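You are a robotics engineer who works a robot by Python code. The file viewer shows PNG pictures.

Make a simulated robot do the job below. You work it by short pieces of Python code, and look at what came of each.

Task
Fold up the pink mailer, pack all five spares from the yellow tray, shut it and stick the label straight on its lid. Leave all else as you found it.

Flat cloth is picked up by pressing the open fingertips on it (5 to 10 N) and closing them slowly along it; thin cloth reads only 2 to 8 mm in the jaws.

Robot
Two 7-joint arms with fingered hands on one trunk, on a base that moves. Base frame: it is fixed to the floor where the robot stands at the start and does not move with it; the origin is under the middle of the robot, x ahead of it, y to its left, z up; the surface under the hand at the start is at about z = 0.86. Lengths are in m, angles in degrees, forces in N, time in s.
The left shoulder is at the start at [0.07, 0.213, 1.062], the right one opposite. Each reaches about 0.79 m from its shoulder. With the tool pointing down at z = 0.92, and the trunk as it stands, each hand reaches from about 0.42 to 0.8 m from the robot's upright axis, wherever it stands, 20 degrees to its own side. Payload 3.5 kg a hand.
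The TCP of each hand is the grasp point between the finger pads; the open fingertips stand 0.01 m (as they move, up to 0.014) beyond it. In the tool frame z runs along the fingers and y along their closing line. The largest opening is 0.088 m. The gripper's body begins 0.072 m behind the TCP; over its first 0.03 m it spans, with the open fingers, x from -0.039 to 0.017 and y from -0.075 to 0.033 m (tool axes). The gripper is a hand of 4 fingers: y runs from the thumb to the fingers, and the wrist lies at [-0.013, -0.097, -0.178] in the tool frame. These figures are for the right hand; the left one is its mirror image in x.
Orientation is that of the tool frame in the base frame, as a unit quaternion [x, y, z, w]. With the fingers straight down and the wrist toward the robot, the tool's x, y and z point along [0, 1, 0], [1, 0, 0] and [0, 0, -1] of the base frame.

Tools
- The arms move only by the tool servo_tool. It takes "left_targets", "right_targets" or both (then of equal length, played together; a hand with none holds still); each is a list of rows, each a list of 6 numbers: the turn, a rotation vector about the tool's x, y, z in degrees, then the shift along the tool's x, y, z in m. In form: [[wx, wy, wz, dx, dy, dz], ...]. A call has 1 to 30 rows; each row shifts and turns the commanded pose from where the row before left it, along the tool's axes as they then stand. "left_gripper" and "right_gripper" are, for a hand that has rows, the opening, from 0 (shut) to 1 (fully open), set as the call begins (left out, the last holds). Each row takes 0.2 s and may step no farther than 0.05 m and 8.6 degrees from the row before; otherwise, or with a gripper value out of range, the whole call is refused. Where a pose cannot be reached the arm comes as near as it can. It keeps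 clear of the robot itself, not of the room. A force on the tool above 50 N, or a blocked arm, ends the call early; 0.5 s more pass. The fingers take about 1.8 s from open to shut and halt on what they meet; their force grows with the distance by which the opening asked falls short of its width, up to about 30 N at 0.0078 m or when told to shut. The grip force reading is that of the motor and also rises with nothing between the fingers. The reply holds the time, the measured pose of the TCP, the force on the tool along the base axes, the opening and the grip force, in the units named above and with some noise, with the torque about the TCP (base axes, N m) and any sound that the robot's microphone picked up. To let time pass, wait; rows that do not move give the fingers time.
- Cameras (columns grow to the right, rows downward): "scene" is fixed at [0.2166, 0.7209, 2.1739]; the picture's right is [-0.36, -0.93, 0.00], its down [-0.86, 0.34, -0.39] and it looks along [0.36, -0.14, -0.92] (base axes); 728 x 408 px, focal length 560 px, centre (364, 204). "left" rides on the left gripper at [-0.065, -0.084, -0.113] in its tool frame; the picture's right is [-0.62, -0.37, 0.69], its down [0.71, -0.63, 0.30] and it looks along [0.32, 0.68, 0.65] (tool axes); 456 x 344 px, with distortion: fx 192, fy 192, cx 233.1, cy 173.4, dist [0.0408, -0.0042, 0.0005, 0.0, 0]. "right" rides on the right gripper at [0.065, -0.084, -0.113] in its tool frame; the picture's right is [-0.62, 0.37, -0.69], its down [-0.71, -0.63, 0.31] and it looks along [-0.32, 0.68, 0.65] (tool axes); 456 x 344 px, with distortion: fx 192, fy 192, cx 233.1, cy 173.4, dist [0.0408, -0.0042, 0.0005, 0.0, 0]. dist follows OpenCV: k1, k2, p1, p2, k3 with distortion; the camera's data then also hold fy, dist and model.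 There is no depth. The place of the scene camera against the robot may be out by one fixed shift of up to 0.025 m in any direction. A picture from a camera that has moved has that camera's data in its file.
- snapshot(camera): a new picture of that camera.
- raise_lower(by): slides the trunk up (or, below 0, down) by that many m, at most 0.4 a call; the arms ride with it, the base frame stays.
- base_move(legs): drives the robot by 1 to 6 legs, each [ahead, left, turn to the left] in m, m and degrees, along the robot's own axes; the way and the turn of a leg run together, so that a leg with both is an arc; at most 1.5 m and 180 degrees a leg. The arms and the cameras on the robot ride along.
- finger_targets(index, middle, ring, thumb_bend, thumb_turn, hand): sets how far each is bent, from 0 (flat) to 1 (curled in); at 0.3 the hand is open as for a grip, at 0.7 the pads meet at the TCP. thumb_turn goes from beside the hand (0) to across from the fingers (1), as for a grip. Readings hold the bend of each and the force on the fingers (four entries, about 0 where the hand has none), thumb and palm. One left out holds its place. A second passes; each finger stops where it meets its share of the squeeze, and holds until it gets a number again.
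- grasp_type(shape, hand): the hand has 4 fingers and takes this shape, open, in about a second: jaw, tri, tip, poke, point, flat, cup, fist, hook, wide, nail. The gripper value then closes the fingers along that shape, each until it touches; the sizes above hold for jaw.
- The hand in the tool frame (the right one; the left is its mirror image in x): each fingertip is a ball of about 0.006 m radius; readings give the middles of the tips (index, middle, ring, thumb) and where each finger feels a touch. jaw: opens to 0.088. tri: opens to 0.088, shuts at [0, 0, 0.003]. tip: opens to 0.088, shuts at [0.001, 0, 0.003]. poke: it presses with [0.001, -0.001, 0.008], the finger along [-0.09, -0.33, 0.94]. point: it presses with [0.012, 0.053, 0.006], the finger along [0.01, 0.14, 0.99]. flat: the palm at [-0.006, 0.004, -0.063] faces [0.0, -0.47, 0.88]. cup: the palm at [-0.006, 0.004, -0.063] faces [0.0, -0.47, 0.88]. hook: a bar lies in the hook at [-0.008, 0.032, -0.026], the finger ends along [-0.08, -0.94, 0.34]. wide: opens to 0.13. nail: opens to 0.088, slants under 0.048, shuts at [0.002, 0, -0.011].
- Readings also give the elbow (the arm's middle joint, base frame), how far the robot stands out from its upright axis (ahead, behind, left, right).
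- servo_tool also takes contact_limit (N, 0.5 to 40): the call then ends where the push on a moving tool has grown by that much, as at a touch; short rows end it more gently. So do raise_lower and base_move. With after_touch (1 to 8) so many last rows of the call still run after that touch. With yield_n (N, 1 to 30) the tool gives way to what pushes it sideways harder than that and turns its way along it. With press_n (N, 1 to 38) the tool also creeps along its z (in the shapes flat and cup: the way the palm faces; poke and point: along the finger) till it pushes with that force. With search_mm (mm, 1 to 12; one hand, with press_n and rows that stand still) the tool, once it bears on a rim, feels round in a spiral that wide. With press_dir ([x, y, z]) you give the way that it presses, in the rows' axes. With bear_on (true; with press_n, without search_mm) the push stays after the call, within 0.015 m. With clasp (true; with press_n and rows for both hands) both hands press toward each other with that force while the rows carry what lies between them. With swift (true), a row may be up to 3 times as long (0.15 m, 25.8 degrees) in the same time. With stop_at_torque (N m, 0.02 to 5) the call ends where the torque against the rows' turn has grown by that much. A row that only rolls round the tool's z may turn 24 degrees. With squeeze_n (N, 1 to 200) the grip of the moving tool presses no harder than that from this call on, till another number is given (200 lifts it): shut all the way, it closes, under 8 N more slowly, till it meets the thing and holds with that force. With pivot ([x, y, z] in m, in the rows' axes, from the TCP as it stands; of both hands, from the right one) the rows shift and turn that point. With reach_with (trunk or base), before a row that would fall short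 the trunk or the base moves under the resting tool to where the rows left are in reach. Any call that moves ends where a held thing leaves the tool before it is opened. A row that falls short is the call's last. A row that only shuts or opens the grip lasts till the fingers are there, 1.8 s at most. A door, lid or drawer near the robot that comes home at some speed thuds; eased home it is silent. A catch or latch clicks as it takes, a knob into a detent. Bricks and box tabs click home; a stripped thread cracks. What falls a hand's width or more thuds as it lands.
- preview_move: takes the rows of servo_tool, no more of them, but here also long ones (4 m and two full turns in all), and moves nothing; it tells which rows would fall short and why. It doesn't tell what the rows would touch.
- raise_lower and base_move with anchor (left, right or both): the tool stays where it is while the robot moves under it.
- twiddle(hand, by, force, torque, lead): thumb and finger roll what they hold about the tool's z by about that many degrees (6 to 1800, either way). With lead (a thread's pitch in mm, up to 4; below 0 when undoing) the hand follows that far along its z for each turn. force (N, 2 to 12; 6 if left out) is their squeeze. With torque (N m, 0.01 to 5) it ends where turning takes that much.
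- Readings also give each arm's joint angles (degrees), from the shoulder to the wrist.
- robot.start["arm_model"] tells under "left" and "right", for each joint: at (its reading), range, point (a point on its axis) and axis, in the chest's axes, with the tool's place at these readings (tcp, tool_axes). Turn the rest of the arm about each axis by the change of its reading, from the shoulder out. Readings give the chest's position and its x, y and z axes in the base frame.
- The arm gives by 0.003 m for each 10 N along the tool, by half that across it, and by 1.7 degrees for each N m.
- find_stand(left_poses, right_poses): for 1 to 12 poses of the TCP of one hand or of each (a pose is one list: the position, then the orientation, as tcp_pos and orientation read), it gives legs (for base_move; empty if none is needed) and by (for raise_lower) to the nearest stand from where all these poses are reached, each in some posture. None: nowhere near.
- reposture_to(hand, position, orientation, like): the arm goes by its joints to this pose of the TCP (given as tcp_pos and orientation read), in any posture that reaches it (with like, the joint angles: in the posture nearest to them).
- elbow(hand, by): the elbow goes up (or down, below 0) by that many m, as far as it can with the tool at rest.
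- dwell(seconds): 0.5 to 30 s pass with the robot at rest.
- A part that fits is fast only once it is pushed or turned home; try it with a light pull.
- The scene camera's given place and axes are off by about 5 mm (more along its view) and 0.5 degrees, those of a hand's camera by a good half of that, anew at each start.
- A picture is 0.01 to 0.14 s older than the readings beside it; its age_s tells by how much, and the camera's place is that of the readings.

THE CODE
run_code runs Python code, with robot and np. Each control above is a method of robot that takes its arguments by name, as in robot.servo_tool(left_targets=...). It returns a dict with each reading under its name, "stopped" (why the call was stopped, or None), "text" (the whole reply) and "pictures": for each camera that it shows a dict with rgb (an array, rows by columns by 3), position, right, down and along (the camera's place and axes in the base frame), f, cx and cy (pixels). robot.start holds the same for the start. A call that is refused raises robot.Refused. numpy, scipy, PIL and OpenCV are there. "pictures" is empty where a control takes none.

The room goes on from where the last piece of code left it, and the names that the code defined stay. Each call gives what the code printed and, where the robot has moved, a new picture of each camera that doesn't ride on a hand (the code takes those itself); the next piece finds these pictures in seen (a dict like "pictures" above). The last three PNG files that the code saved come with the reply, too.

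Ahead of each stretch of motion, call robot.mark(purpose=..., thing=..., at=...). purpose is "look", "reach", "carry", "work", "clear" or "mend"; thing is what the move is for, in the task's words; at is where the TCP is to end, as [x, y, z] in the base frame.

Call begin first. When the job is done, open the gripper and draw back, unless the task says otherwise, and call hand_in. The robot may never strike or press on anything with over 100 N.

Request:
begin()

```text
The code runs in /workdir/runs/start0.
time: 0.0
left_tcp_pos: [0.3345, 0.4504, 1.0843]
left_orientation: [0.707, 0.707, -0.001, 0.0]
left_ft_force: [0.0, 0.0, -0.4]
left_wrist_torque: [0.02, -0.01, 0.03]
left_width: 0.0874
left_grip_force: 0.1
left_shape: jaw
left_bend: [0.3, 0.3, 0.3, 0.3, 0.97]
left_finger forces: [0.0, 0.1, 0.0, 0.1, 0.0, 0.0]
left_fingertips: [[-0.0045, 0.0488, 0.0019], [0.0086, 0.0506, 0.0028], [0.023, 0.0498, -0.0002], [-0.0005, -0.0498, 0.001]]
left_joint angles: [164.0, -2.4, -82.3, 112.0, -69.2, -31.7, -23.1]
left_elbow: [0.1559, 0.2309, 1.3429]
right_tcp_pos: [0.5622, 0.0292, 1.0554]
right_orientation: [0.707, 0.707, -0.001, 0.001]
right_ft_force: [0.2, 0.5, -0.1]
right_wrist_torque: [0.02, 0.0, 0.02]
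right_width: 0.0877
right_grip_force: 0.0
right_shape: jaw
right_bend: [0.3, 0.3, 0.3, 0.3, 0.97]
right_finger forces: [0.1, 0.1, 0.0, 0.1, 0.0, 0.0]
right_fingertips: [[0.0051, 0.0498, 0.0018], [-0.0088, 0.0504, 0.0026], [-0.0229, 0.0493, 0.0004], [0.0008, -0.0504, 0.0006]]
right_joint angles: [140.5, -5.6, 58.2, 71.9, 61.9, -22.7, -10.6]
right_elbow: [0.2663, -0.16, 1.277]
trunk travel left (down, up): [-0.625, 0.215]
robot x, y, heading: [-0.0016, 0.0003, -0.2]
stands out: [0.625, 0.265, 0.509, 0.271]
chest position: [0.0011, 0.0018, 1.0608]
chest axes: [[1.0, 0.0, -0.0025], [0.0, 1.0, -0.0014], [0.0025, 0.0014, 1.0]]
at 0 s; pictures: scene
```

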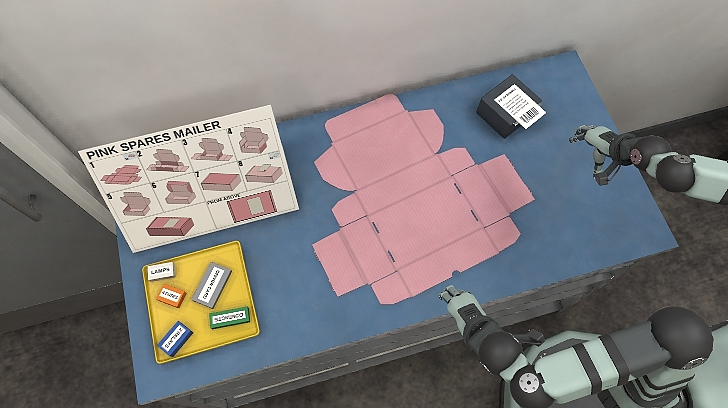

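```python
import numpy as np, cv2
from PIL import Image
s = robot.start
print(s.keys())
print(s['pictures'].keys())
sc = s['pictures']['scene']
for k,v in sc.items():
    if k!='rgb': print(k,v)
def up(img, box, k, name):
    x0,y0,x1,y1=box
    im=Image.fromarray(img[y0:y1,x0:x1]).resize(((x1-x0)*k,(y1-y0)*k),Image.LANCZOS)
    im.save(name)
up(sc['rgb'],(70,95,310,260),6,'card.png')
up(sc['rgb'],(295,60,565,320),4,'box.png')
L=robot.snapshot(camera='left'); R=robot.snapshot(camera='right')
print(L.keys()); 
print(L['text'])
a=np.hstack([L['pictures']['left']['rgb'],R['pictures']['right']['rgb']])
Image.fromarray(a).resize((a.shape[1]*2,a.shape[0]*2),Image.LANCZOS).save('hands.png')
print(s['arm_model'])
```

```text
dict_keys(['stopped', 'text', 'time', 'left_tcp_pos', 'left_orientation', 'left_ft_force', 'left_wrist_torque', 'left_width', 'left_grip_force', 'left_shape', 'left_bend', 'left_finger forces', 'left_fingertips', 'left_joint angles', 'left_elbow', 'right_tcp_pos', 'right_orientation', 'right_ft_force', 'right_wrist_torque', 'right_width', 'right_grip_force', 'right_shape', 'right_bend', 'right_finger forces', 'right_fingertips', 'right_joint angles', 'right_elbow', 'trunk travel left (down, up)', 'robot x, y, heading', 'stands out', 'chest position', 'chest axes', 'pictures', 'arm_model'])
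dict_keys(['scene', 'right', 'left'])
position [0.2166 0.7209 2.1739]
right [-0.3639 -0.9315  0.    ]
down [-0.8592  0.3356 -0.3861]
along [ 0.3596 -0.1405 -0.9225]
f 560.5
cx 364.0
cy 204.0
age_s 0.041
dict_keys(['stopped', 'text', 'taken', 'pictures'])
taken
{'left': {'at': [164.04, -2.37, -82.29, 112.02, -69.19, -31.71, -23.06], 'range': [[-66.0, 170.0], [-23.0, 147.0], [-147.0, 147.0], [2.0, 144.0], [-84.0, 84.0], [-115.0, 115.0], [-172.0, 172.0]], 'point': [[0.0674, 0.1439, 0.0005], [0.0674, 0.2114, 0.0006], [0.0915, 0.2077, 0.0857], [0.1518, 0.2275, 0.2844], [0.1668, 0.444, 0.2312], [0.2319, 0.459, 0.2034], [0.2651, 0.459, 0.1596]], 'axis': [[0.0, -1.0, -0.0014], [-0.9621, -0.0004, 0.2726], [-0.2723, 0.0426, -0.9613], [-0.9519, 0.1337, 0.2756], [0.3051, 0.3317, 0.8927], [0.312, -0.9204, 0.2354], [-0.6051, -0.0015, 0.7962]], 'slides': [False, False, False, False, False, False, False], 'tcp': [0.3295, 0.4467, 0.026], 'tool_axes': [[-0.0001, 1.0, 0.0018], [1.0, 0.0001, 0.0041], [0.0041, 0.0018, -1.0]]}, 'right': {'at': [140.52, -5.59, 58.15, 71.87, 61.93, -22.68, -10.63], 'range': [[-66.0, 170.0], [-23.0, 147.0], [-147.0, 147.0], [2.0, 144.0], [-84.0, 84.0], [-115.0, 115.0], [-172.0, 172.0]], 'point': [[0.0674, -0.1469, 0.0001], [0.0674, -0.2143, 0.0], [0.1232, -0.2058, 0.0682], [0.2638, -0.1615, 0.2157], [0.3963, 0.0184, 0.2099], [0.4585, 0.0133, 0.1733], [0.4918, 0.0134, 0.1295]], 'axis': [[0.0, -1.0, -0.0014], [0.7734, 0.0009, -0.6339], [0.6308, 0.0963, 0.7699], [-0.6896, 0.5245, 0.4994], [-0.4888, 0.1717, -0.8553], [-0.1469, -0.9826, -0.1133], [0.6049, 0.0014, -0.7963]], 'slides': [False, False, False, False, False, False, False], 'tcp': [0.5561, 0.0262, -0.0041], 'tool_axes': [[0.0001, 1.0, 0.0017], [1.0, -0.0001, 0.0039], [0.0039, 0.0017, -1.0]]}}
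at 0 s; pictures: card.png, box.png, hands.png
```

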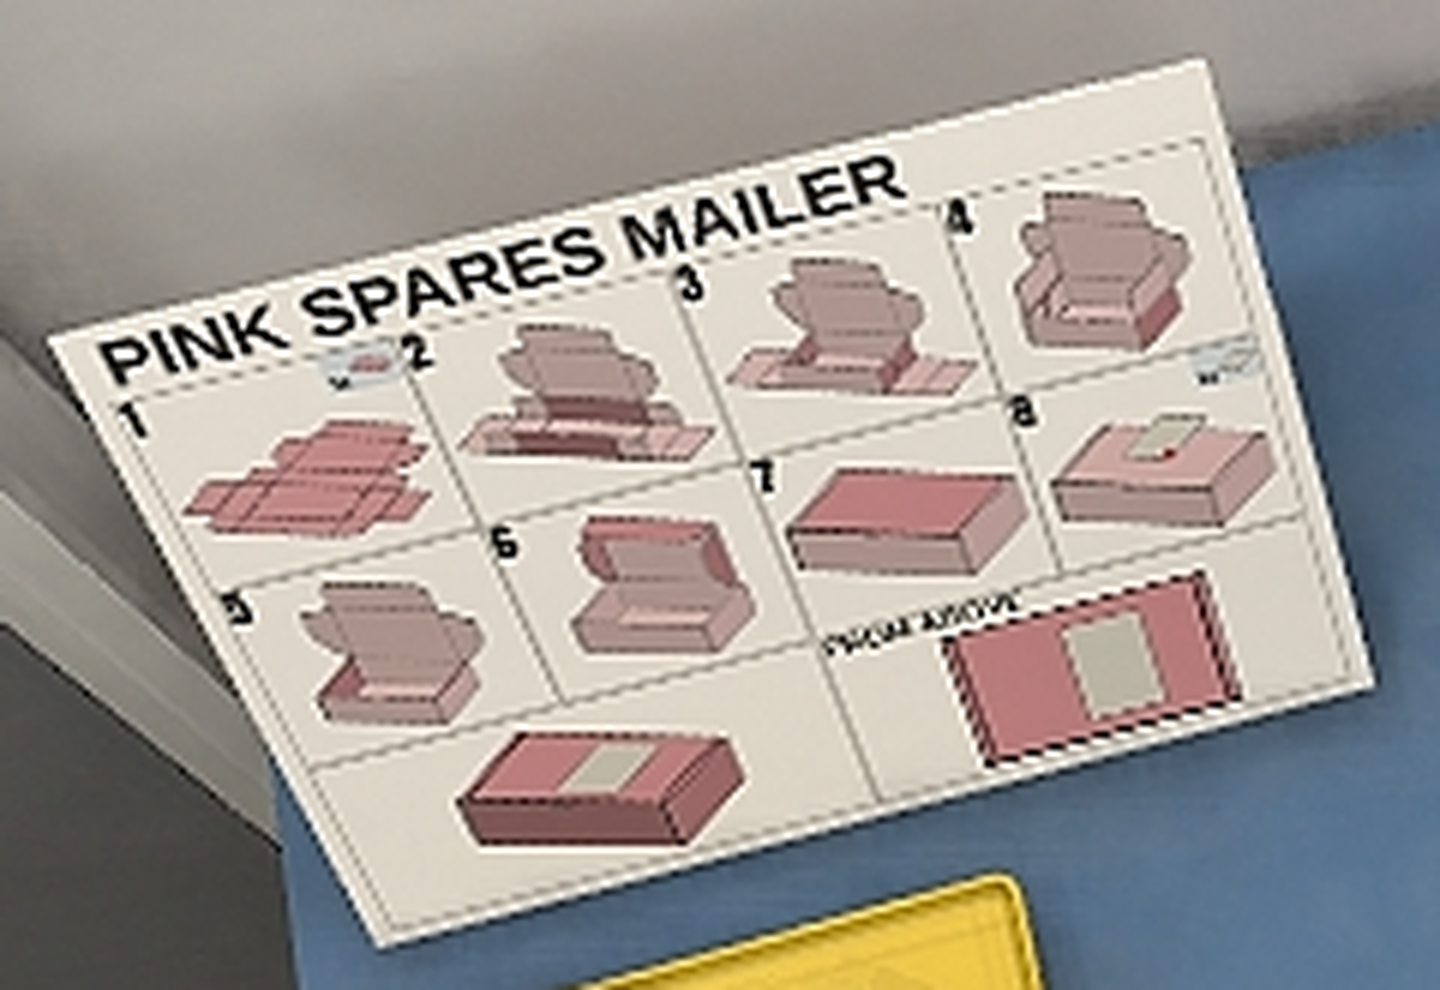

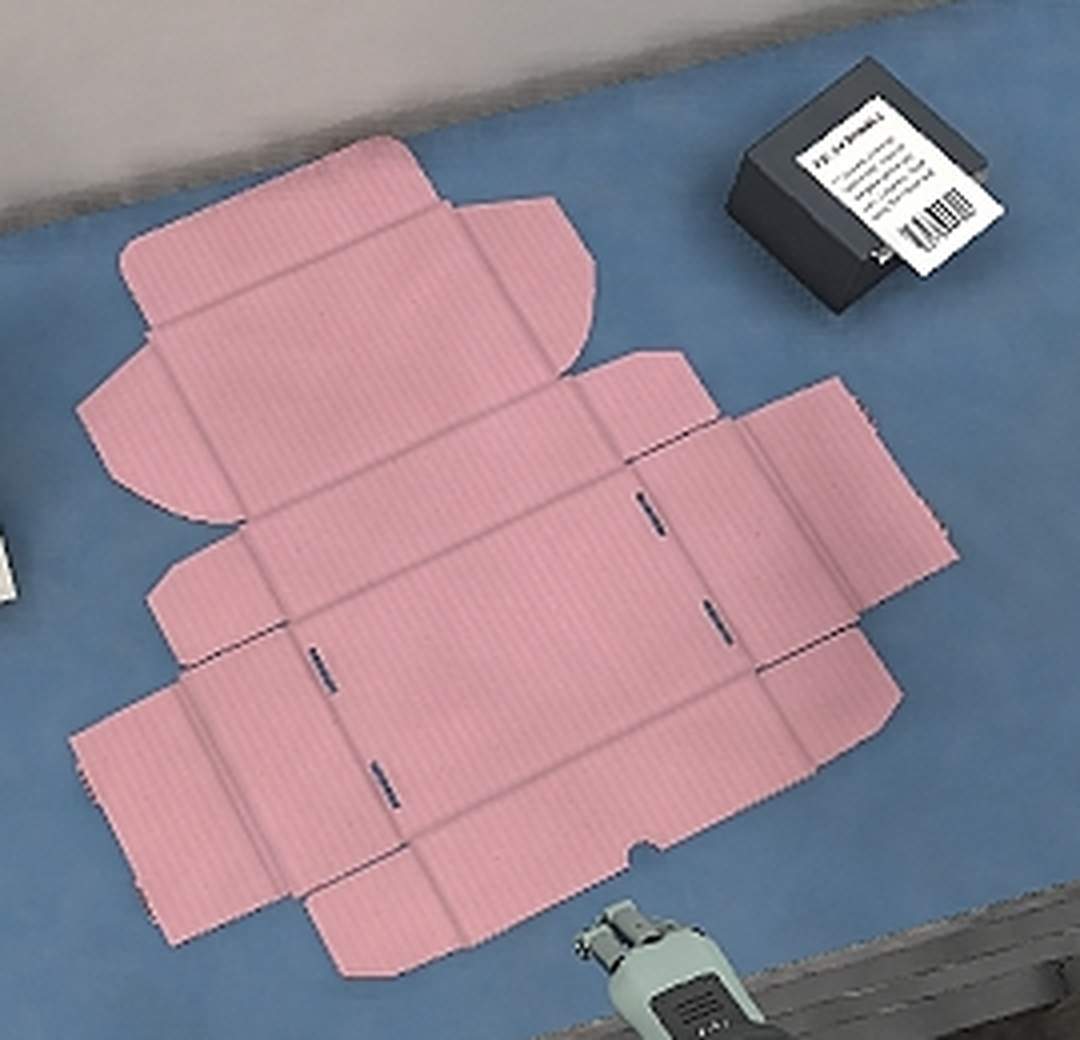

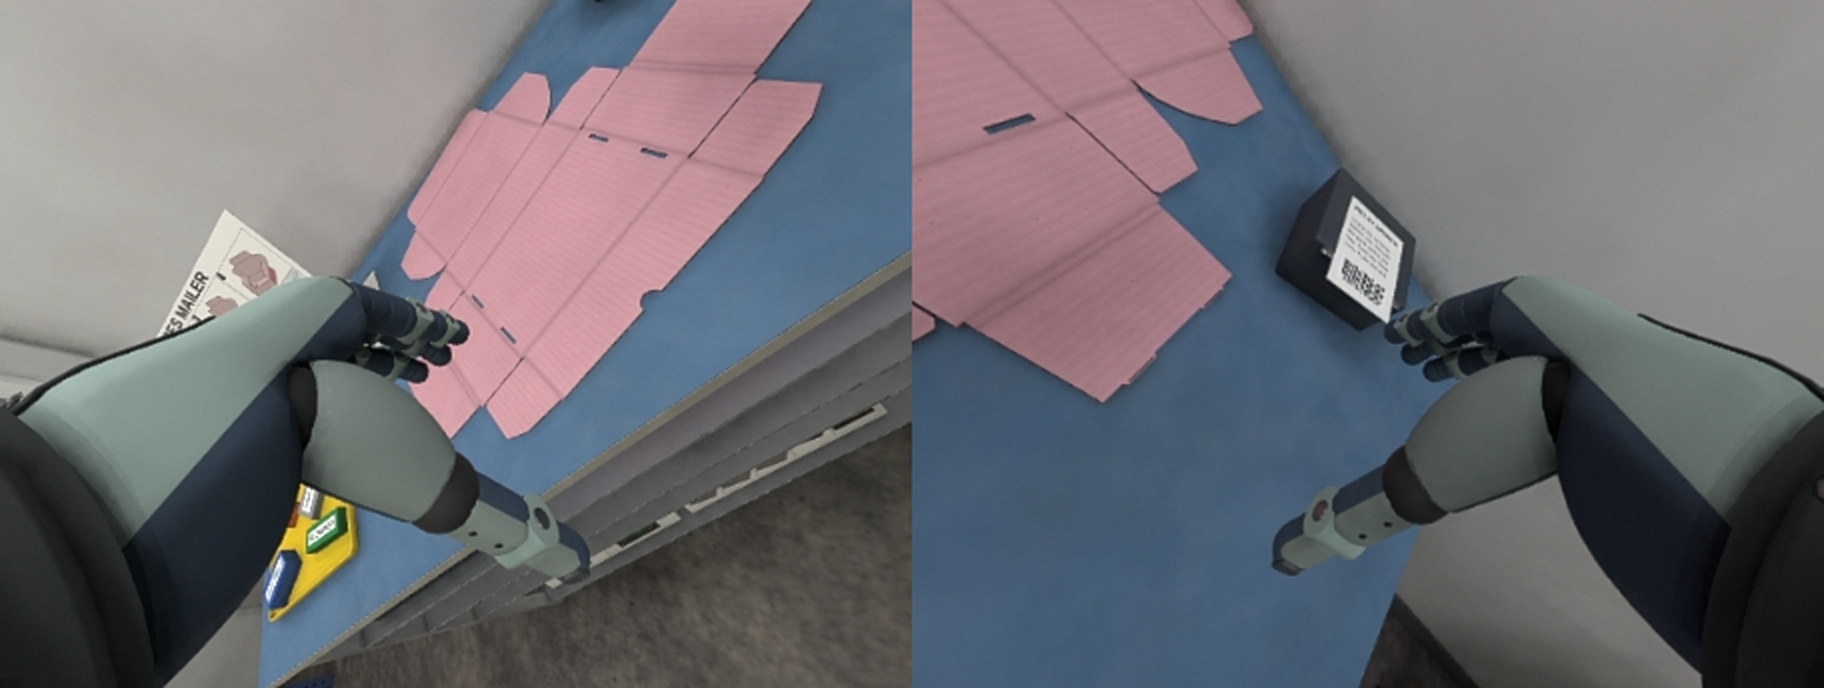

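```python
from scipy.spatial.transform import Rotation as Rot
print({k:v for k,v in L['pictures']['left'].items() if k!='rgb'})
print({k:v for k,v in R['pictures']['right'].items() if k!='rgb'})
def camR(c): return np.array([c['right'],c['down'],c['along']],float)
def Kd(c):
    K=np.array([[c['f'],0,c['cx']],[0,c.get('fy',c['f']),c['cy']],[0,0,1]],float)
    d=np.array(c.get('dist',[0,0,0,0,0]),float)
    return K,d
def proj(c,P):
    P=np.atleast_2d(np.asarray(P,float)); X=(P-np.array(c['position']))@camR(c).T
    K,d=Kd(c); x=X[:,0]/X[:,2]; y=X[:,1]/X[:,2]; r2=x*x+y*y
    f=1+d[0]*r2+d[1]*r2**2+d[4]*r2**3
    xd=x*f+2*d[2]*x*y+d[3]*(r2+2*x*x); yd=y*f+d[2]*(r2+2*y*y)+2*d[3]*x*y
    uv=np.c_[K[0,0]*xd+K[0,2],K[1,1]*yd+K[1,2]]
    uv[(X[:,2]<=0.005)|(r2>5)]=-1e4
    return uv
def ray(c,uv):
    K,d=Kd(c); p=cv2.undistortPoints(np.array(uv,float).reshape(-1,1,2),K,d).reshape(-1,2)
    v=np.c_[p,np.ones(len(p))]@camR(c); return v/np.linalg.norm(v,axis=1)[:,None]
def onz(c,uv,z):
    v=ray(c,uv); o=np.array(c['position']); return o+v*((z-o[2])/v[:,2])[:,None]
def tri(obs):
    A=np.zeros((3,3));b=np.zeros(3)
    for c,uv in obs:
        v=ray(c,uv)[0]; M=np.eye(3)-np.outer(v,v); A+=M; b+=M@np.array(c['position'])
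    p=np.linalg.solve(A,b)
    return p,[np.round(proj(c,p)[0]-np.array(uv),1) for c,uv in obs]
def ortho(c,z,xr,yr,res=0.0005,img=None):
    xs=np.arange(xr[1],xr[0],-res); ys=np.arange(yr[1],yr[0],-res)
    Y,X=np.meshgrid(ys,xs); uv=proj(c,np.c_[X.ravel(),Y.ravel(),np.full(X.size,z)]).astype(np.float32)
    return cv2.remap(c['rgb'] if img is None else img,uv[:,0].reshape(X.shape),uv[:,1].reshape(X.shape),cv2.INTER_CUBIC)
def grid(im,xr,yr,res,step=0.05):
    im=im.copy()
    for x in np.arange(np.ceil(xr[0]/step)*step,xr[1],step):
        r=int((xr[1]-x)/res); cv2.line(im,(0,r),(14,r),(255,255,0),1); cv2.putText(im,'%.2f'%x,(16,r+4),0,0.45,(255,255,0),1)
    for y in np.arange(np.ceil(yr[0]/step)*step,yr[1],step):
        q=int((yr[1]-y)/res); cv2.line(im,(q,0),(q,14),(255,255,0),1); cv2.putText(im,'%.2f'%y,(q-16,28),0,0.45,(255,255,0),1)
    return im
def avgsnap(cam,n=6):
    ps=[robot.snapshot(camera=cam)['pictures'][cam] for i in range(n)]
    c=dict(ps[-1]); c['rgb']=np.clip(np.mean([p['rgb'].astype(float) for p in ps],0)+.5,0,255).astype(np.uint8); return c
S0=avgsnap('scene',8); L0=avgsnap('left'); R0=avgsnap('right')
xr=(0.3,1.0); yr=(-0.15,1.25)
Image.fromarray(grid(ortho(S0,0.86,xr,yr,0.0008),xr,yr,0.0008)).save('o_scene.png')
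xr=(0.35,0.95); yr=(0.05,0.8)
Image.fromarray(grid(ortho(L0,0.86,xr,yr,0.0006),xr,yr,0.0006)).save('o_l.png')
Image.fromarray(grid(ortho(R0,0.86,xr,yr,0.0006),xr,yr,0.0006)).save('o_r.png')
```

```text
{'position': array([0.2518, 0.3843, 1.1982]), 'right': array([-0.3688, -0.621 , -0.6916]), 'down': array([-0.6305,  0.7139, -0.3047]), 'along': array([ 0.6829,  0.3237, -0.6548]), 'f': 192.0, 'cx': 233.1, 'cy': 173.4, 'fy': 192.0, 'dist': array([ 0.0408, -0.0042,  0.0005,  0.    ,  0.    ]), 'model': 'radial', 'age_s': 0.021}
{'position': array([0.4768, 0.0945, 1.1675]), 'right': array([ 0.3685, -0.6196,  0.693 ]), 'down': array([-0.6304, -0.7144, -0.3035]), 'along': array([ 0.6832, -0.3251, -0.6539]), 'f': 192.0, 'cx': 233.1, 'cy': 173.4, 'fy': 192.0, 'dist': array([ 0.0408, -0.0042,  0.0005,  0.    ,  0.    ]), 'model': 'radial', 'age_s': 0.018}
at 0 s; pictures: o_scene.png, o_l.png, o_r.png
```

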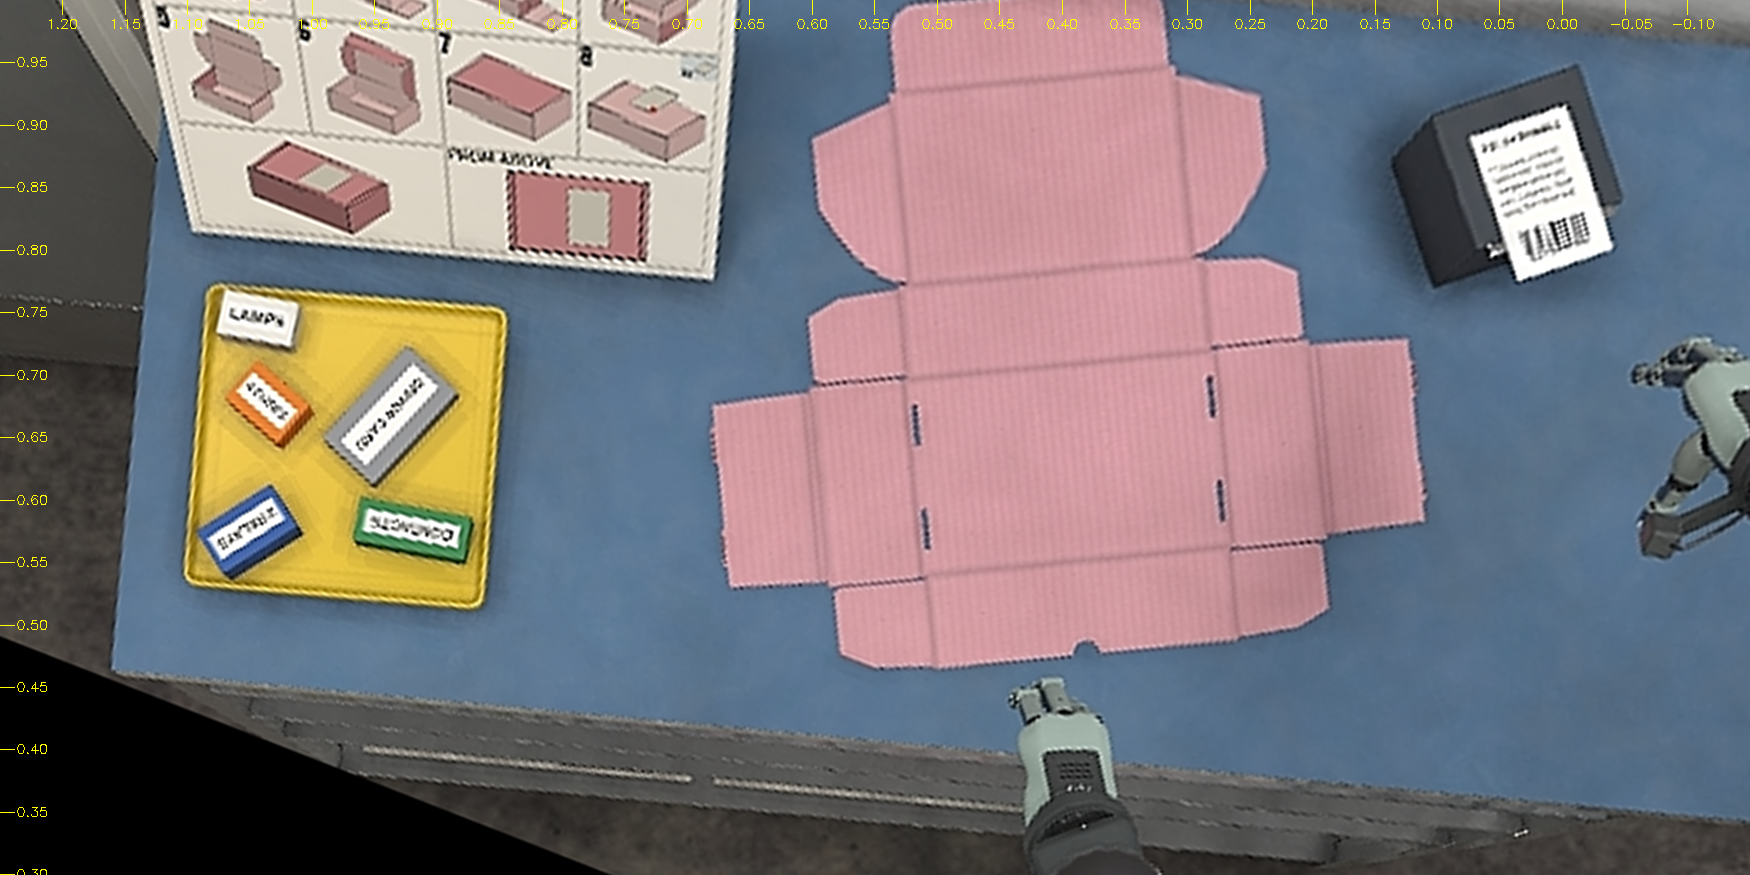

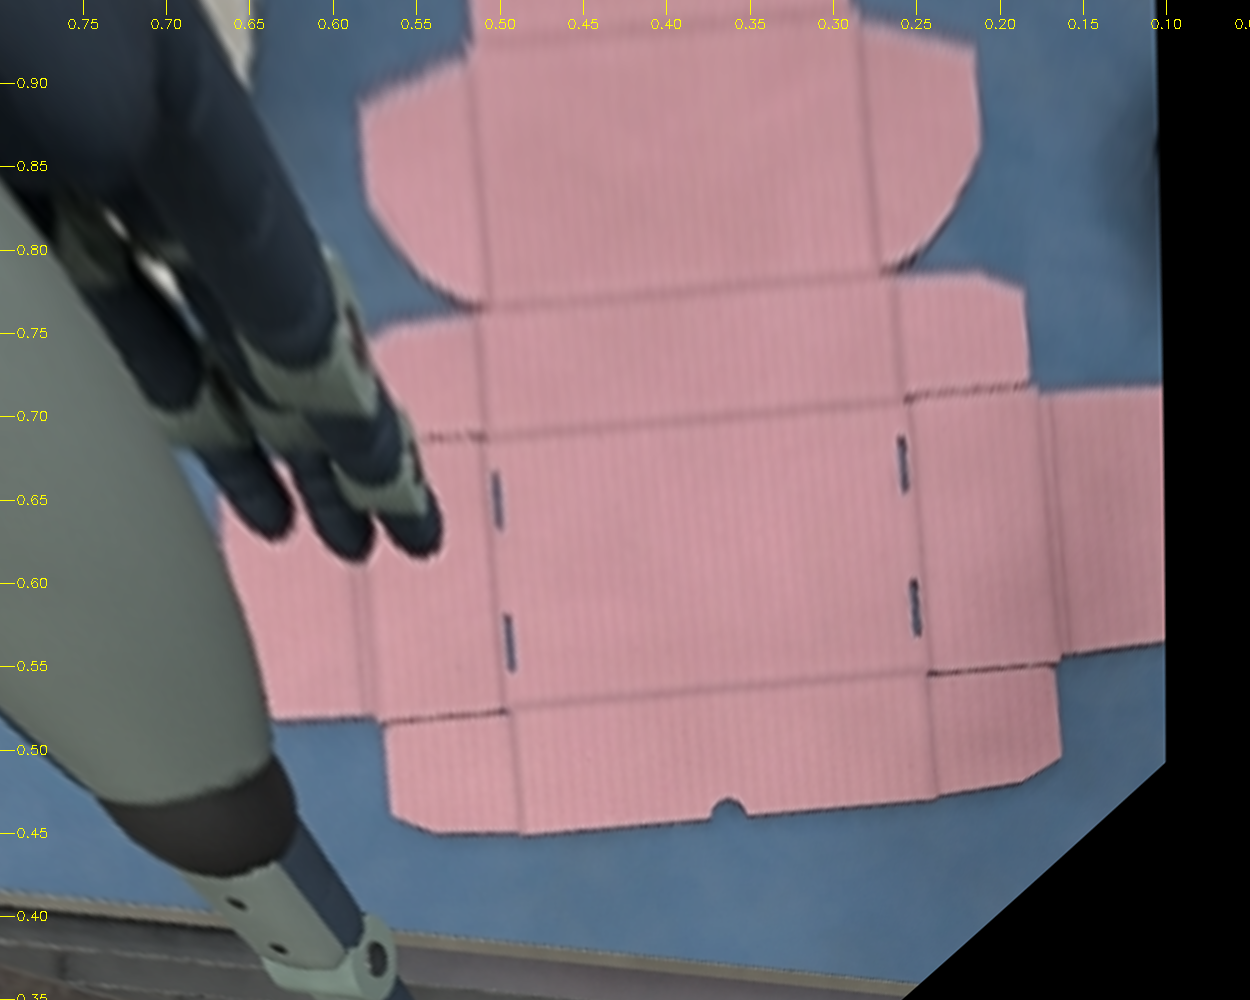

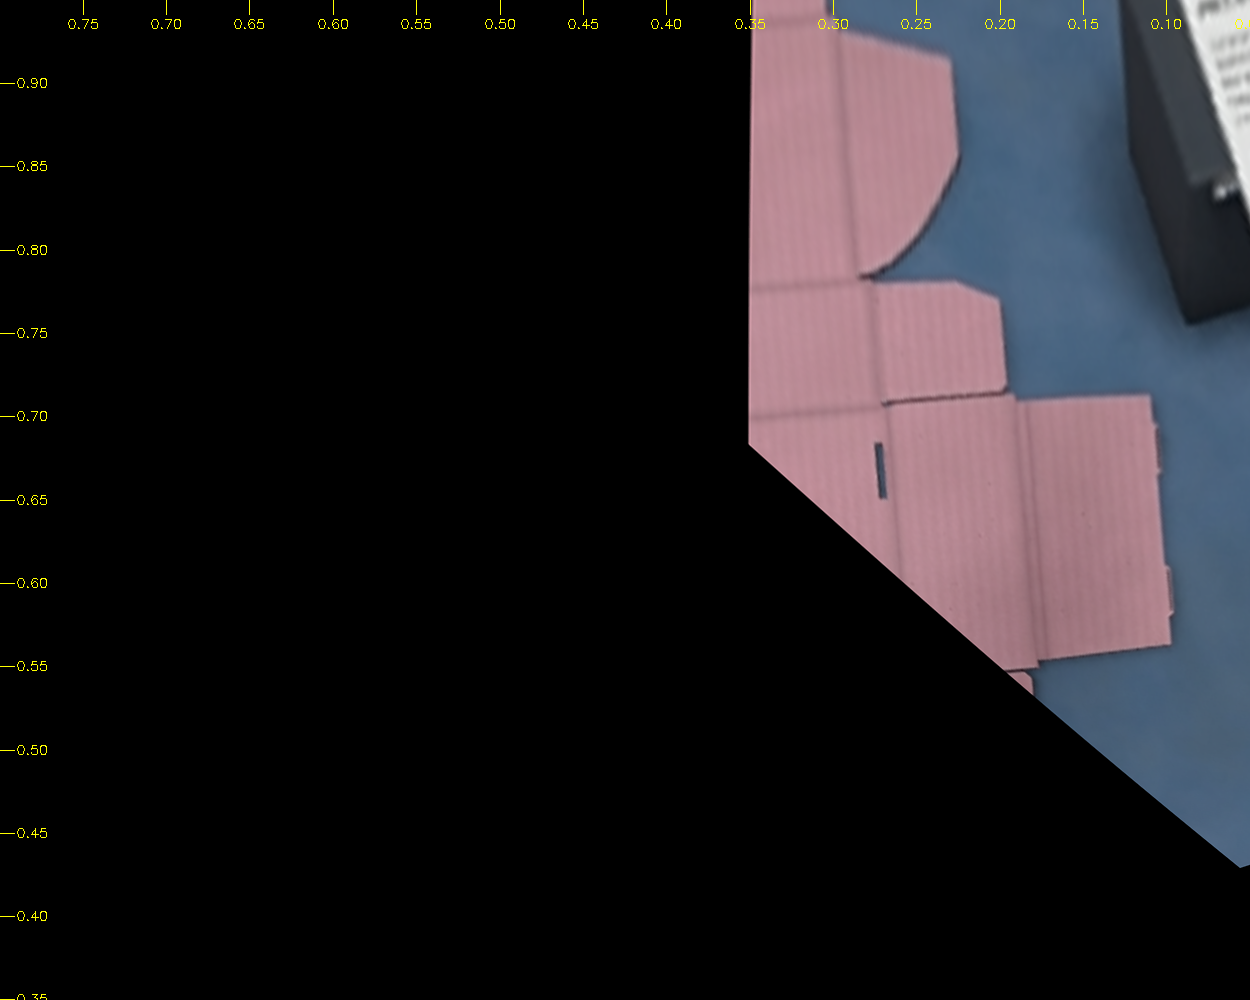

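```python
def crop(c,box,k,name=None,ticks=10):
    img=c['rgb'] if isinstance(c,dict) else c
    x0,y0,x1,y1=box
    M=np.array([[k,0,(0.0-x0)*k],[0,k,(0.0-y0)*k]],float)
    im=cv2.warpAffine(img,M,((x1-x0)*k,(y1-y0)*k),flags=cv2.INTER_CUBIC)
    if ticks:
        for x in range((x0//ticks+1)*ticks,x1,ticks):
            cv2.line(im,((x-x0)*k,0),((x-x0)*k,8),(255,255,0),1)
            if x%(2*ticks)==0: cv2.putText(im,str(x),((x-x0)*k-12,22),0,0.45,(255,255,0),1)
        for y in range((y0//ticks+1)*ticks,y1,ticks):
            cv2.line(im,(0,(y-y0)*k),(8,(y-y0)*k),(255,255,0),1)
            if y%(2*ticks)==0: cv2.putText(im,str(y),(10,(y-y0)*k+4),0,0.45,(255,255,0),1)
    if name: Image.fromarray(im).save(name)
    return im
crop(L0,(190,0,430,230),6,'a.png')
crop(R0,(0,0,270,220),6,'b.png')
crop(S0,(300,85,550,315),6,'c.png')
```

```text
at 0 s; pictures: a.png, b.png, c.png
```

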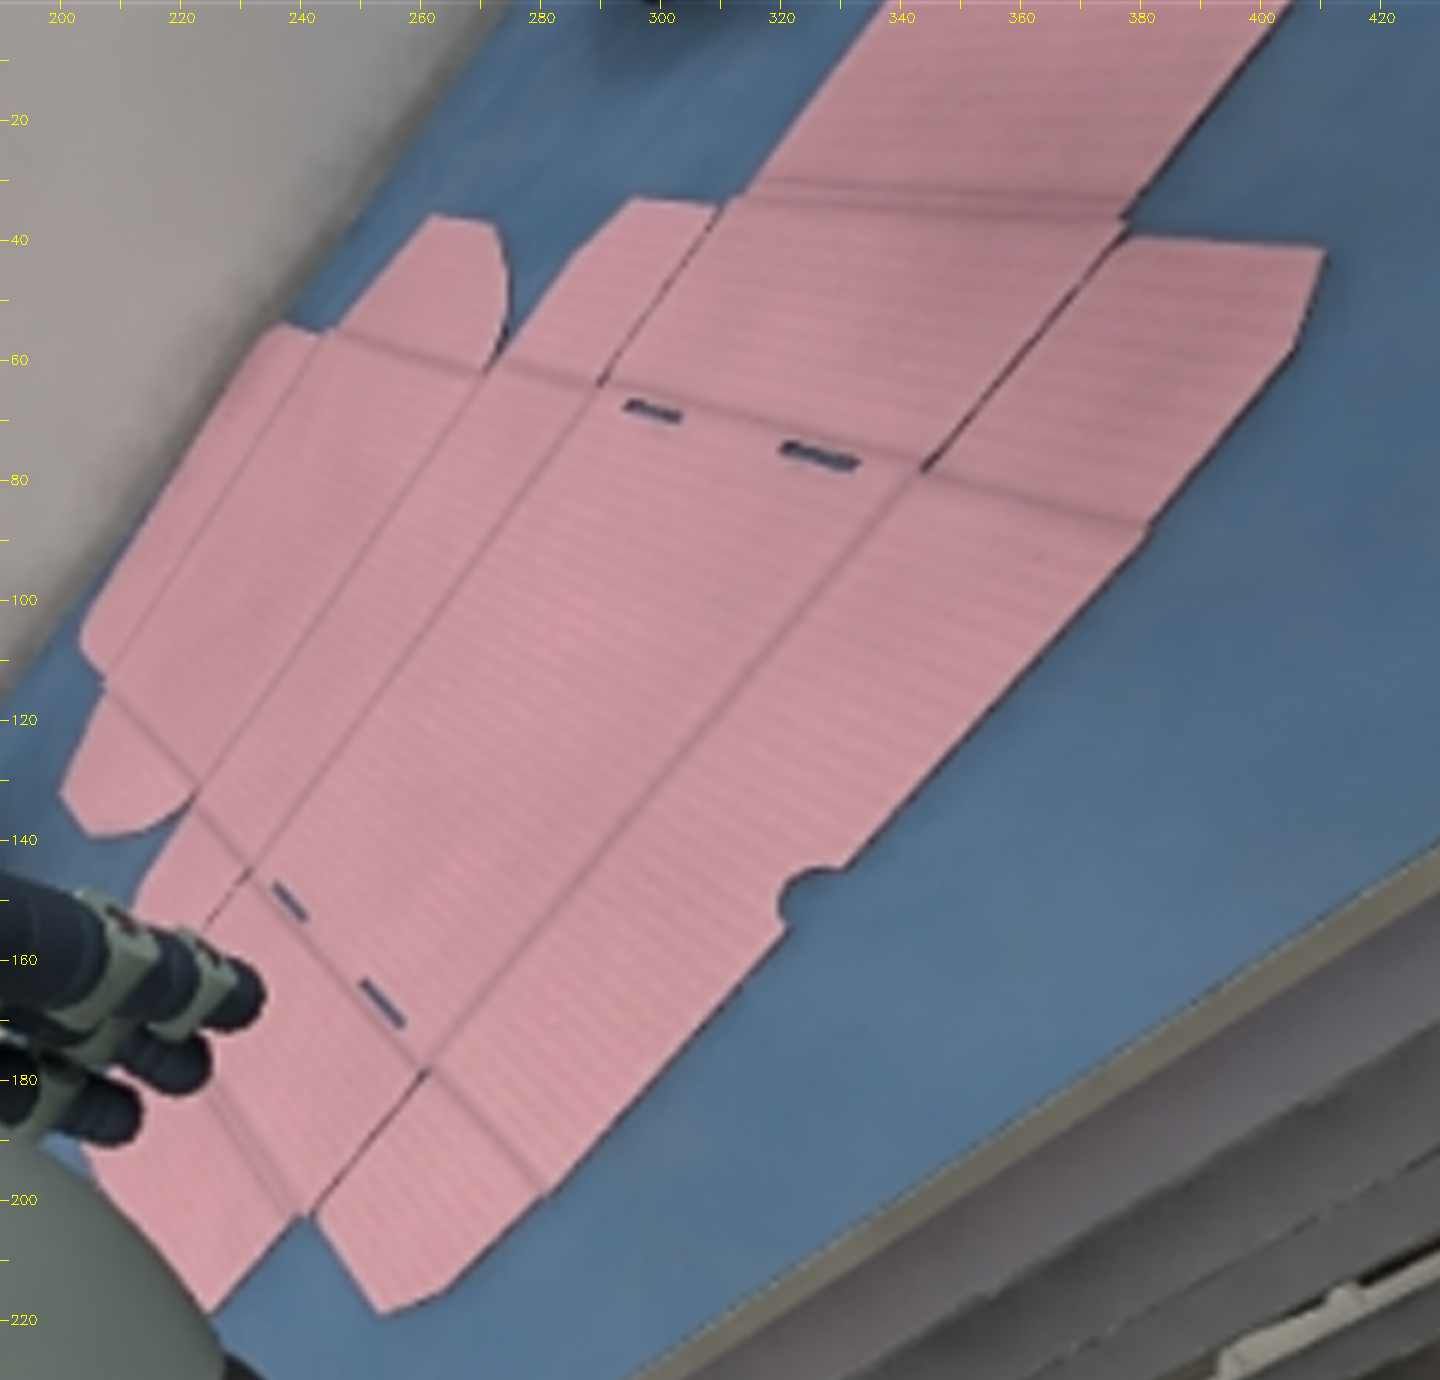

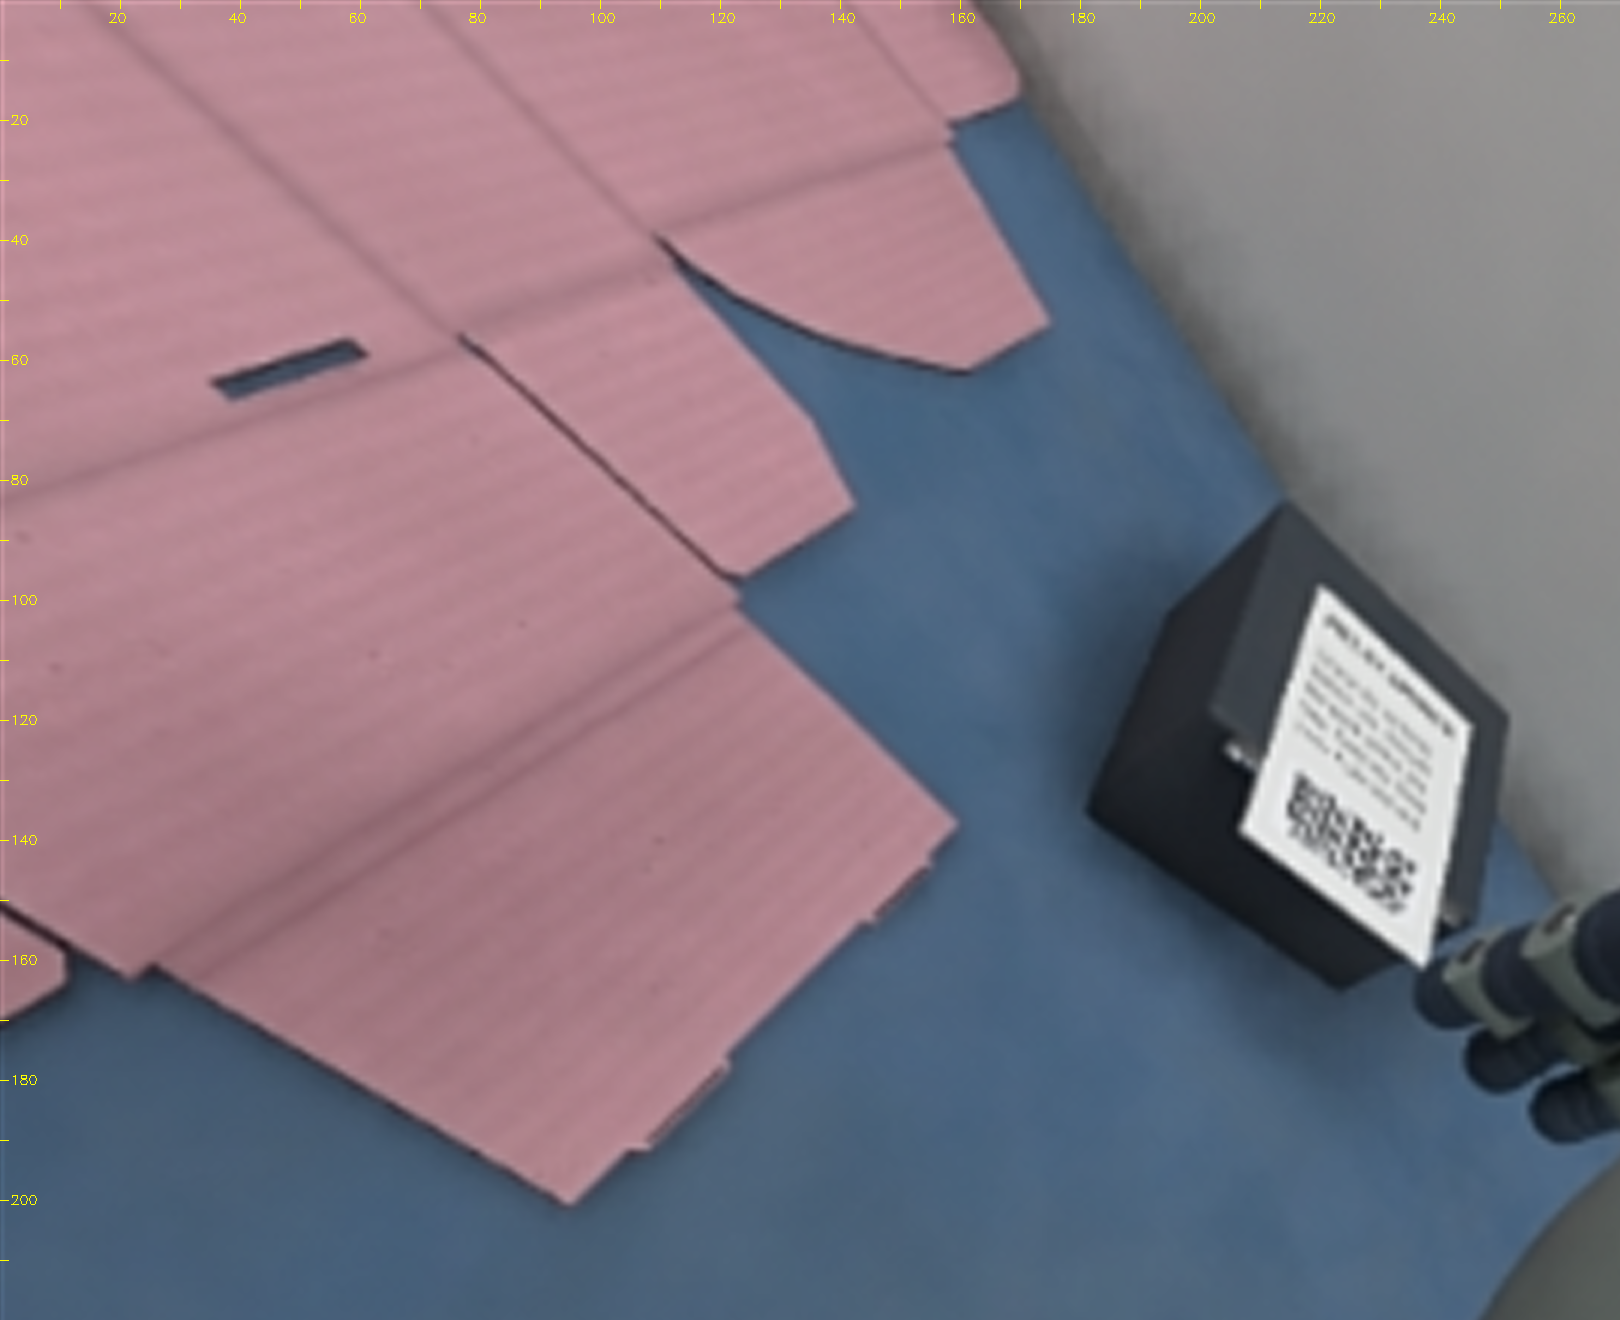

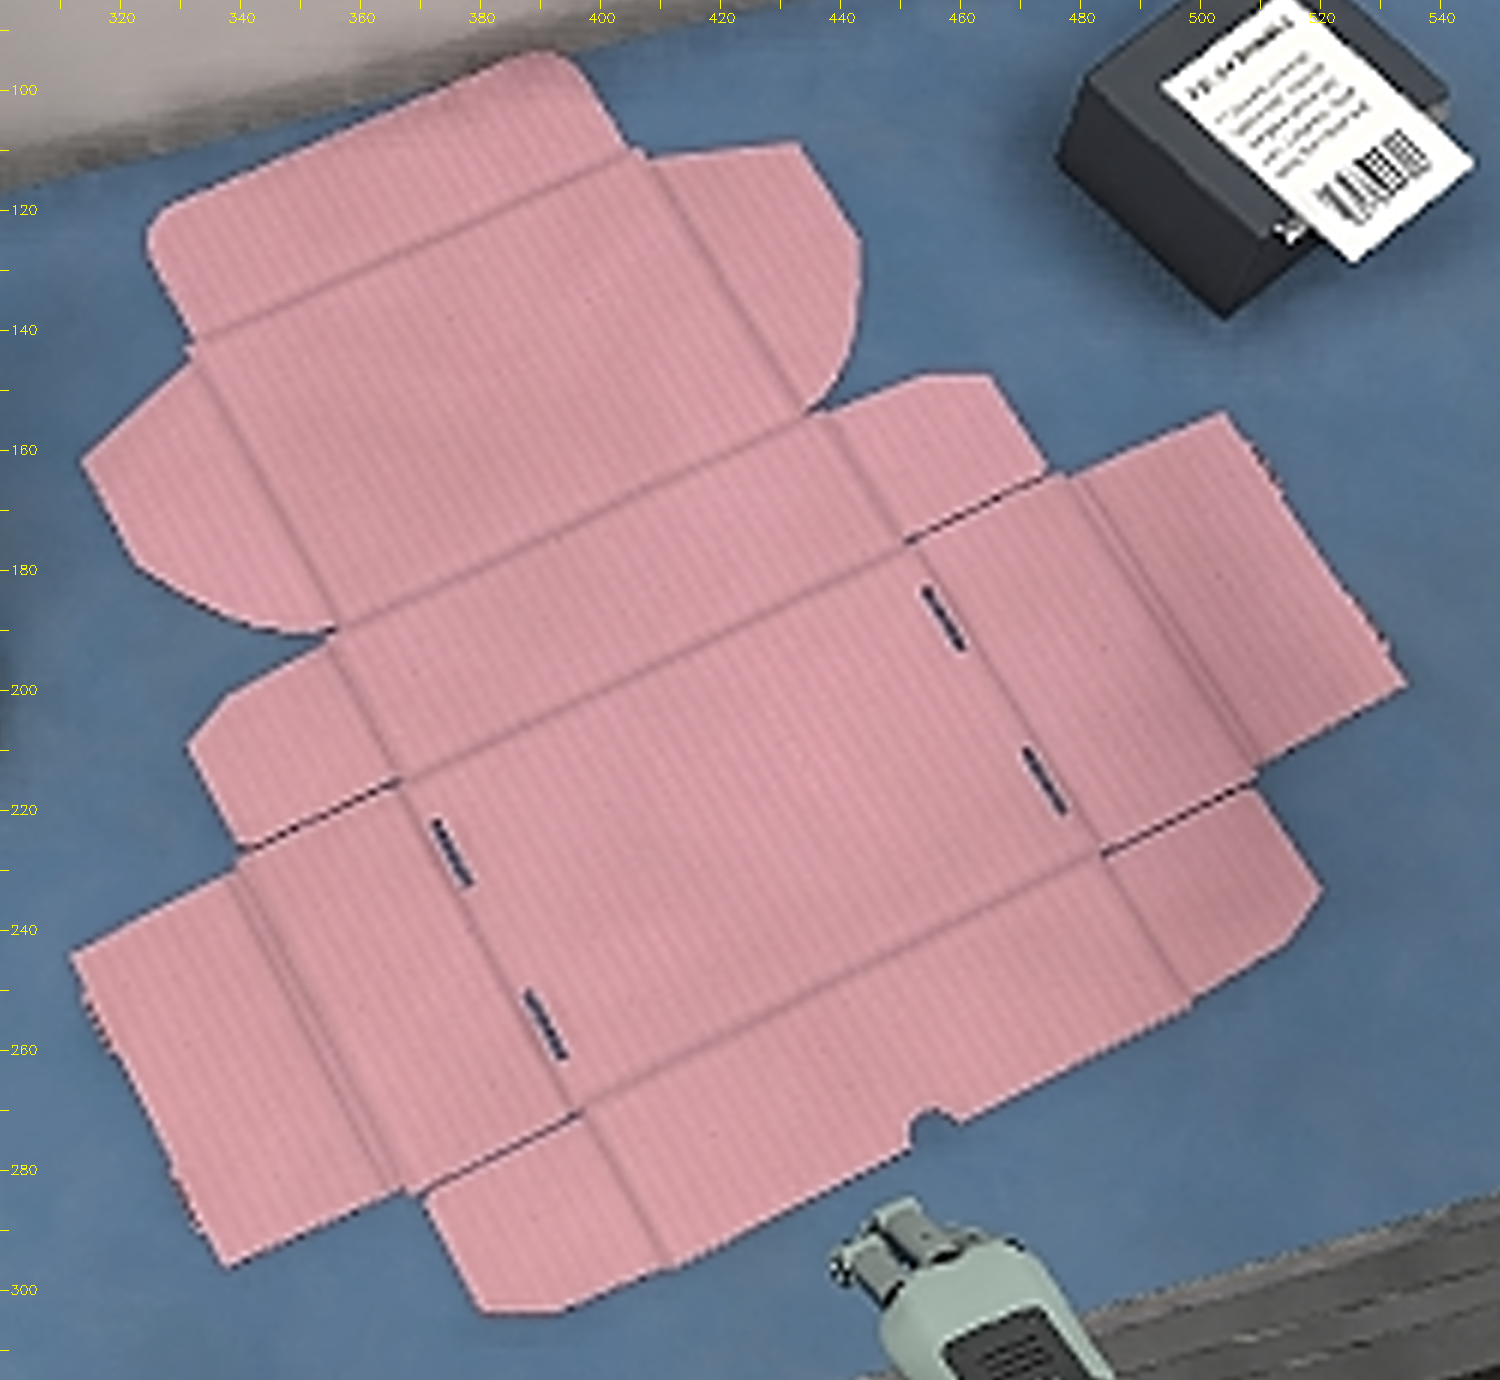

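```python
from scipy.optimize import least_squares
ps=dict(sRRf=(925,588),sRRn=(963,651),sRFf=(1026,748),sRFn=(1064,813),sLRf=(435,820),sLRn=(470,885),sLFf=(528,991),sLFn=(565,1058),
 cRR=(906,541),cRF=(1101,855),cLR=(400,780),cLF=(582,1112),iRf=(1224,412),iRn=(1408,684),iLn=(229,1269),eRF1=(1323,888),eRF2=(1285,944),eLF1=(482,1313),eLF2=(559,1313),
 eRR1=(990,375),eRR2=(924,373),fR=(1192,1005),fL=(674,1270),nR=(961,1124),nL=(912,1150),dR1=(798,143),dR2=(861,240),dL1=(80,461),dL2=(136,567),lRf=(641,148),lLf=(186,349),lRn=(805,411),lLn=(338,628))
pl=dict(sRRf=(626,404),sRRn=(682,417),sRFf=(781,447),sRFn=(858,465),sLRf=(273,884),sLRn=(307,920),sLFf=(361,981),sLFn=(404,1026),cRR=(598,386),cRF=(922,471),cLR=(250,871),cLF=(427,1071),
 iLn=(211,1315),eRF1=(1327,248),eRF2=(1294,348),eLF1=(382,1315),eLF2=(444,1293),eRR1=(632,197),eRR2=(577,252),fR=(1148,536),fL=(549,1197),nR=(843,868),nL=(789,929),dR1=(431,213),dR2=(493,224),dL1=(60,793),dL2=(91,836),lRf=(330,329),lLf=(101,684),lRn=(484,374),lLn=(196,795))
pr=dict(sRRf=(359,346),sRRn=(221,391),cRR=(459,336),iRf=(960,823),iRn=(571,1205),eRR1=(857,508),eRR2=(813,420),dR1=(1051,323),dR2=(970,373),lRf=(957,139),lRn=(656,236))
OB=[(0,k,np.array(v)/6+[300,85]) for k,v in ps.items()]+[(1,k,np.array(v)/6+[190,0]) for k,v in pl.items()]+[(2,k,np.array(v)/6) for k,v in pr.items()]
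names=list(ps)
def adj(c,d):
    c=dict(c); Rm=Rot.from_rotvec(d[3:6]).as_matrix()
    c['position']=np.array(c['position'])+d[:3]
    for k in ('right','down','along'): c[k]=Rm@np.array(c[k])
    return c
cams=[S0,L0,R0]
P0=np.array([onz(S0,np.array(ps[k])/6+[300,85],0.865)[0] for k in names])
def res(x):
    cs=[adj(c,x[6*i:6*i+6]) for i,c in enumerate(cams)]; P=x[19:].reshape(-1,3); r=[]
    for i,k,uv in OB: r+=list((proj(cs[i],P[names.index(k)])[0]-uv)/0.35)
    r+=list(x[0:3]/0.014)+list(x[3:6]/0.006)
    for i in (1,2): r+=list(x[6*i:6*i+3]/0.0025)+list(x[6*i+3:6*i+6]/0.006)
    for k in names:
        if k[0] in 'sc': r.append((P[names.index(k)][2]-x[18])/0.0003)
    return np.array(r)
o=least_squares(res,np.r_[np.zeros(18),0.865,P0.ravel()])
x=o.x; np.set_printoptions(precision=4,suppress=True,linewidth=160)
print(x[:18].reshape(3,6),x[18],np.sqrt(np.mean(o.fun**2)))
P=dict(zip(names,x[19:].reshape(-1,3)))
ctr=np.mean([P[k] for k in names if k[0] in 'sc'],0)
v=(P['cLR']+P['cLF']-P['cRR']-P['cRF']); yaw=np.arctan2(-v[0],v[1]); print(ctr,np.degrees(yaw))
Rb=Rot.from_euler('z',yaw).as_matrix()
for k in names: print(k,np.round((P[k]-ctr)@Rb*1000,1))
dS=x[:6].copy()
```

```text
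[[-0.0116 -0.0084  0.0058 -0.0037  0.0045 -0.0082]
 [ 0.0014  0.0006  0.0002  0.0037  0.0001  0.0042]
 [-0.001  -0.0003 -0.0004 -0.0015 -0.0019  0.0054]] 0.8703560854704246 0.7785625590878017
[0.6078 0.38   0.8704] 5.127461234644885
sRRf [  57.7 -118.2    0. ]
sRRn [  25.4 -118.6    0.1]
sRFf [ -25.3 -118.4   -0. ]
sRFn [ -58.  -118.7   -0. ]
sLRf [ 58.2 118.    0. ]
sLRn [ 25.7 118.1  -0. ]
sLFf [-25.1 118.3   0. ]
sLFn [-57.6 118.   -0. ]
cRR [  80.  -122.2   -0. ]
cRF [ -80.5 -121.9   -0. ]
cLR [ 80.1 122.6  -0. ]
cLF [-80.6 122.9  -0. ]
iRf [  71.2 -277.7    2.3]
iRn [ -73.4 -277.6    2.7]
iLn [-65.9 272.7 -16.5]
eRF1 [-133.8 -197.7   -2.9]
eRF2 [-148.4 -170.4    0.2]
eLF1 [-134.2  195.9   -2.2]
eLF2 [-149.   169.9    1.4]
eRR1 [ 134.  -195.8    1.2]
eRR2 [ 147.2 -171.1    0.8]
fR [-152.2 -121.3   -2.7]
fL [-153.7  120.8   -0.4]
nR [-153.1  -11.5   -0.9]
nL [-153.2   11.    -1.4]
dR1 [ 274.8 -179.1    1.8]
dR2 [ 219.6 -179.6    0.3]
dL1 [276.1 178.7   0.3]
dL2 [219.5 178.8  -0.7]
lRf [ 305.7 -114.8    0.1]
lLf [304.1 114.1   2.2]
lRn [ 154.9 -114.7   -0.3]
lLn [153.6 115.6   0.7]
at 0 s; pictures: none, as the robot has not moved
```

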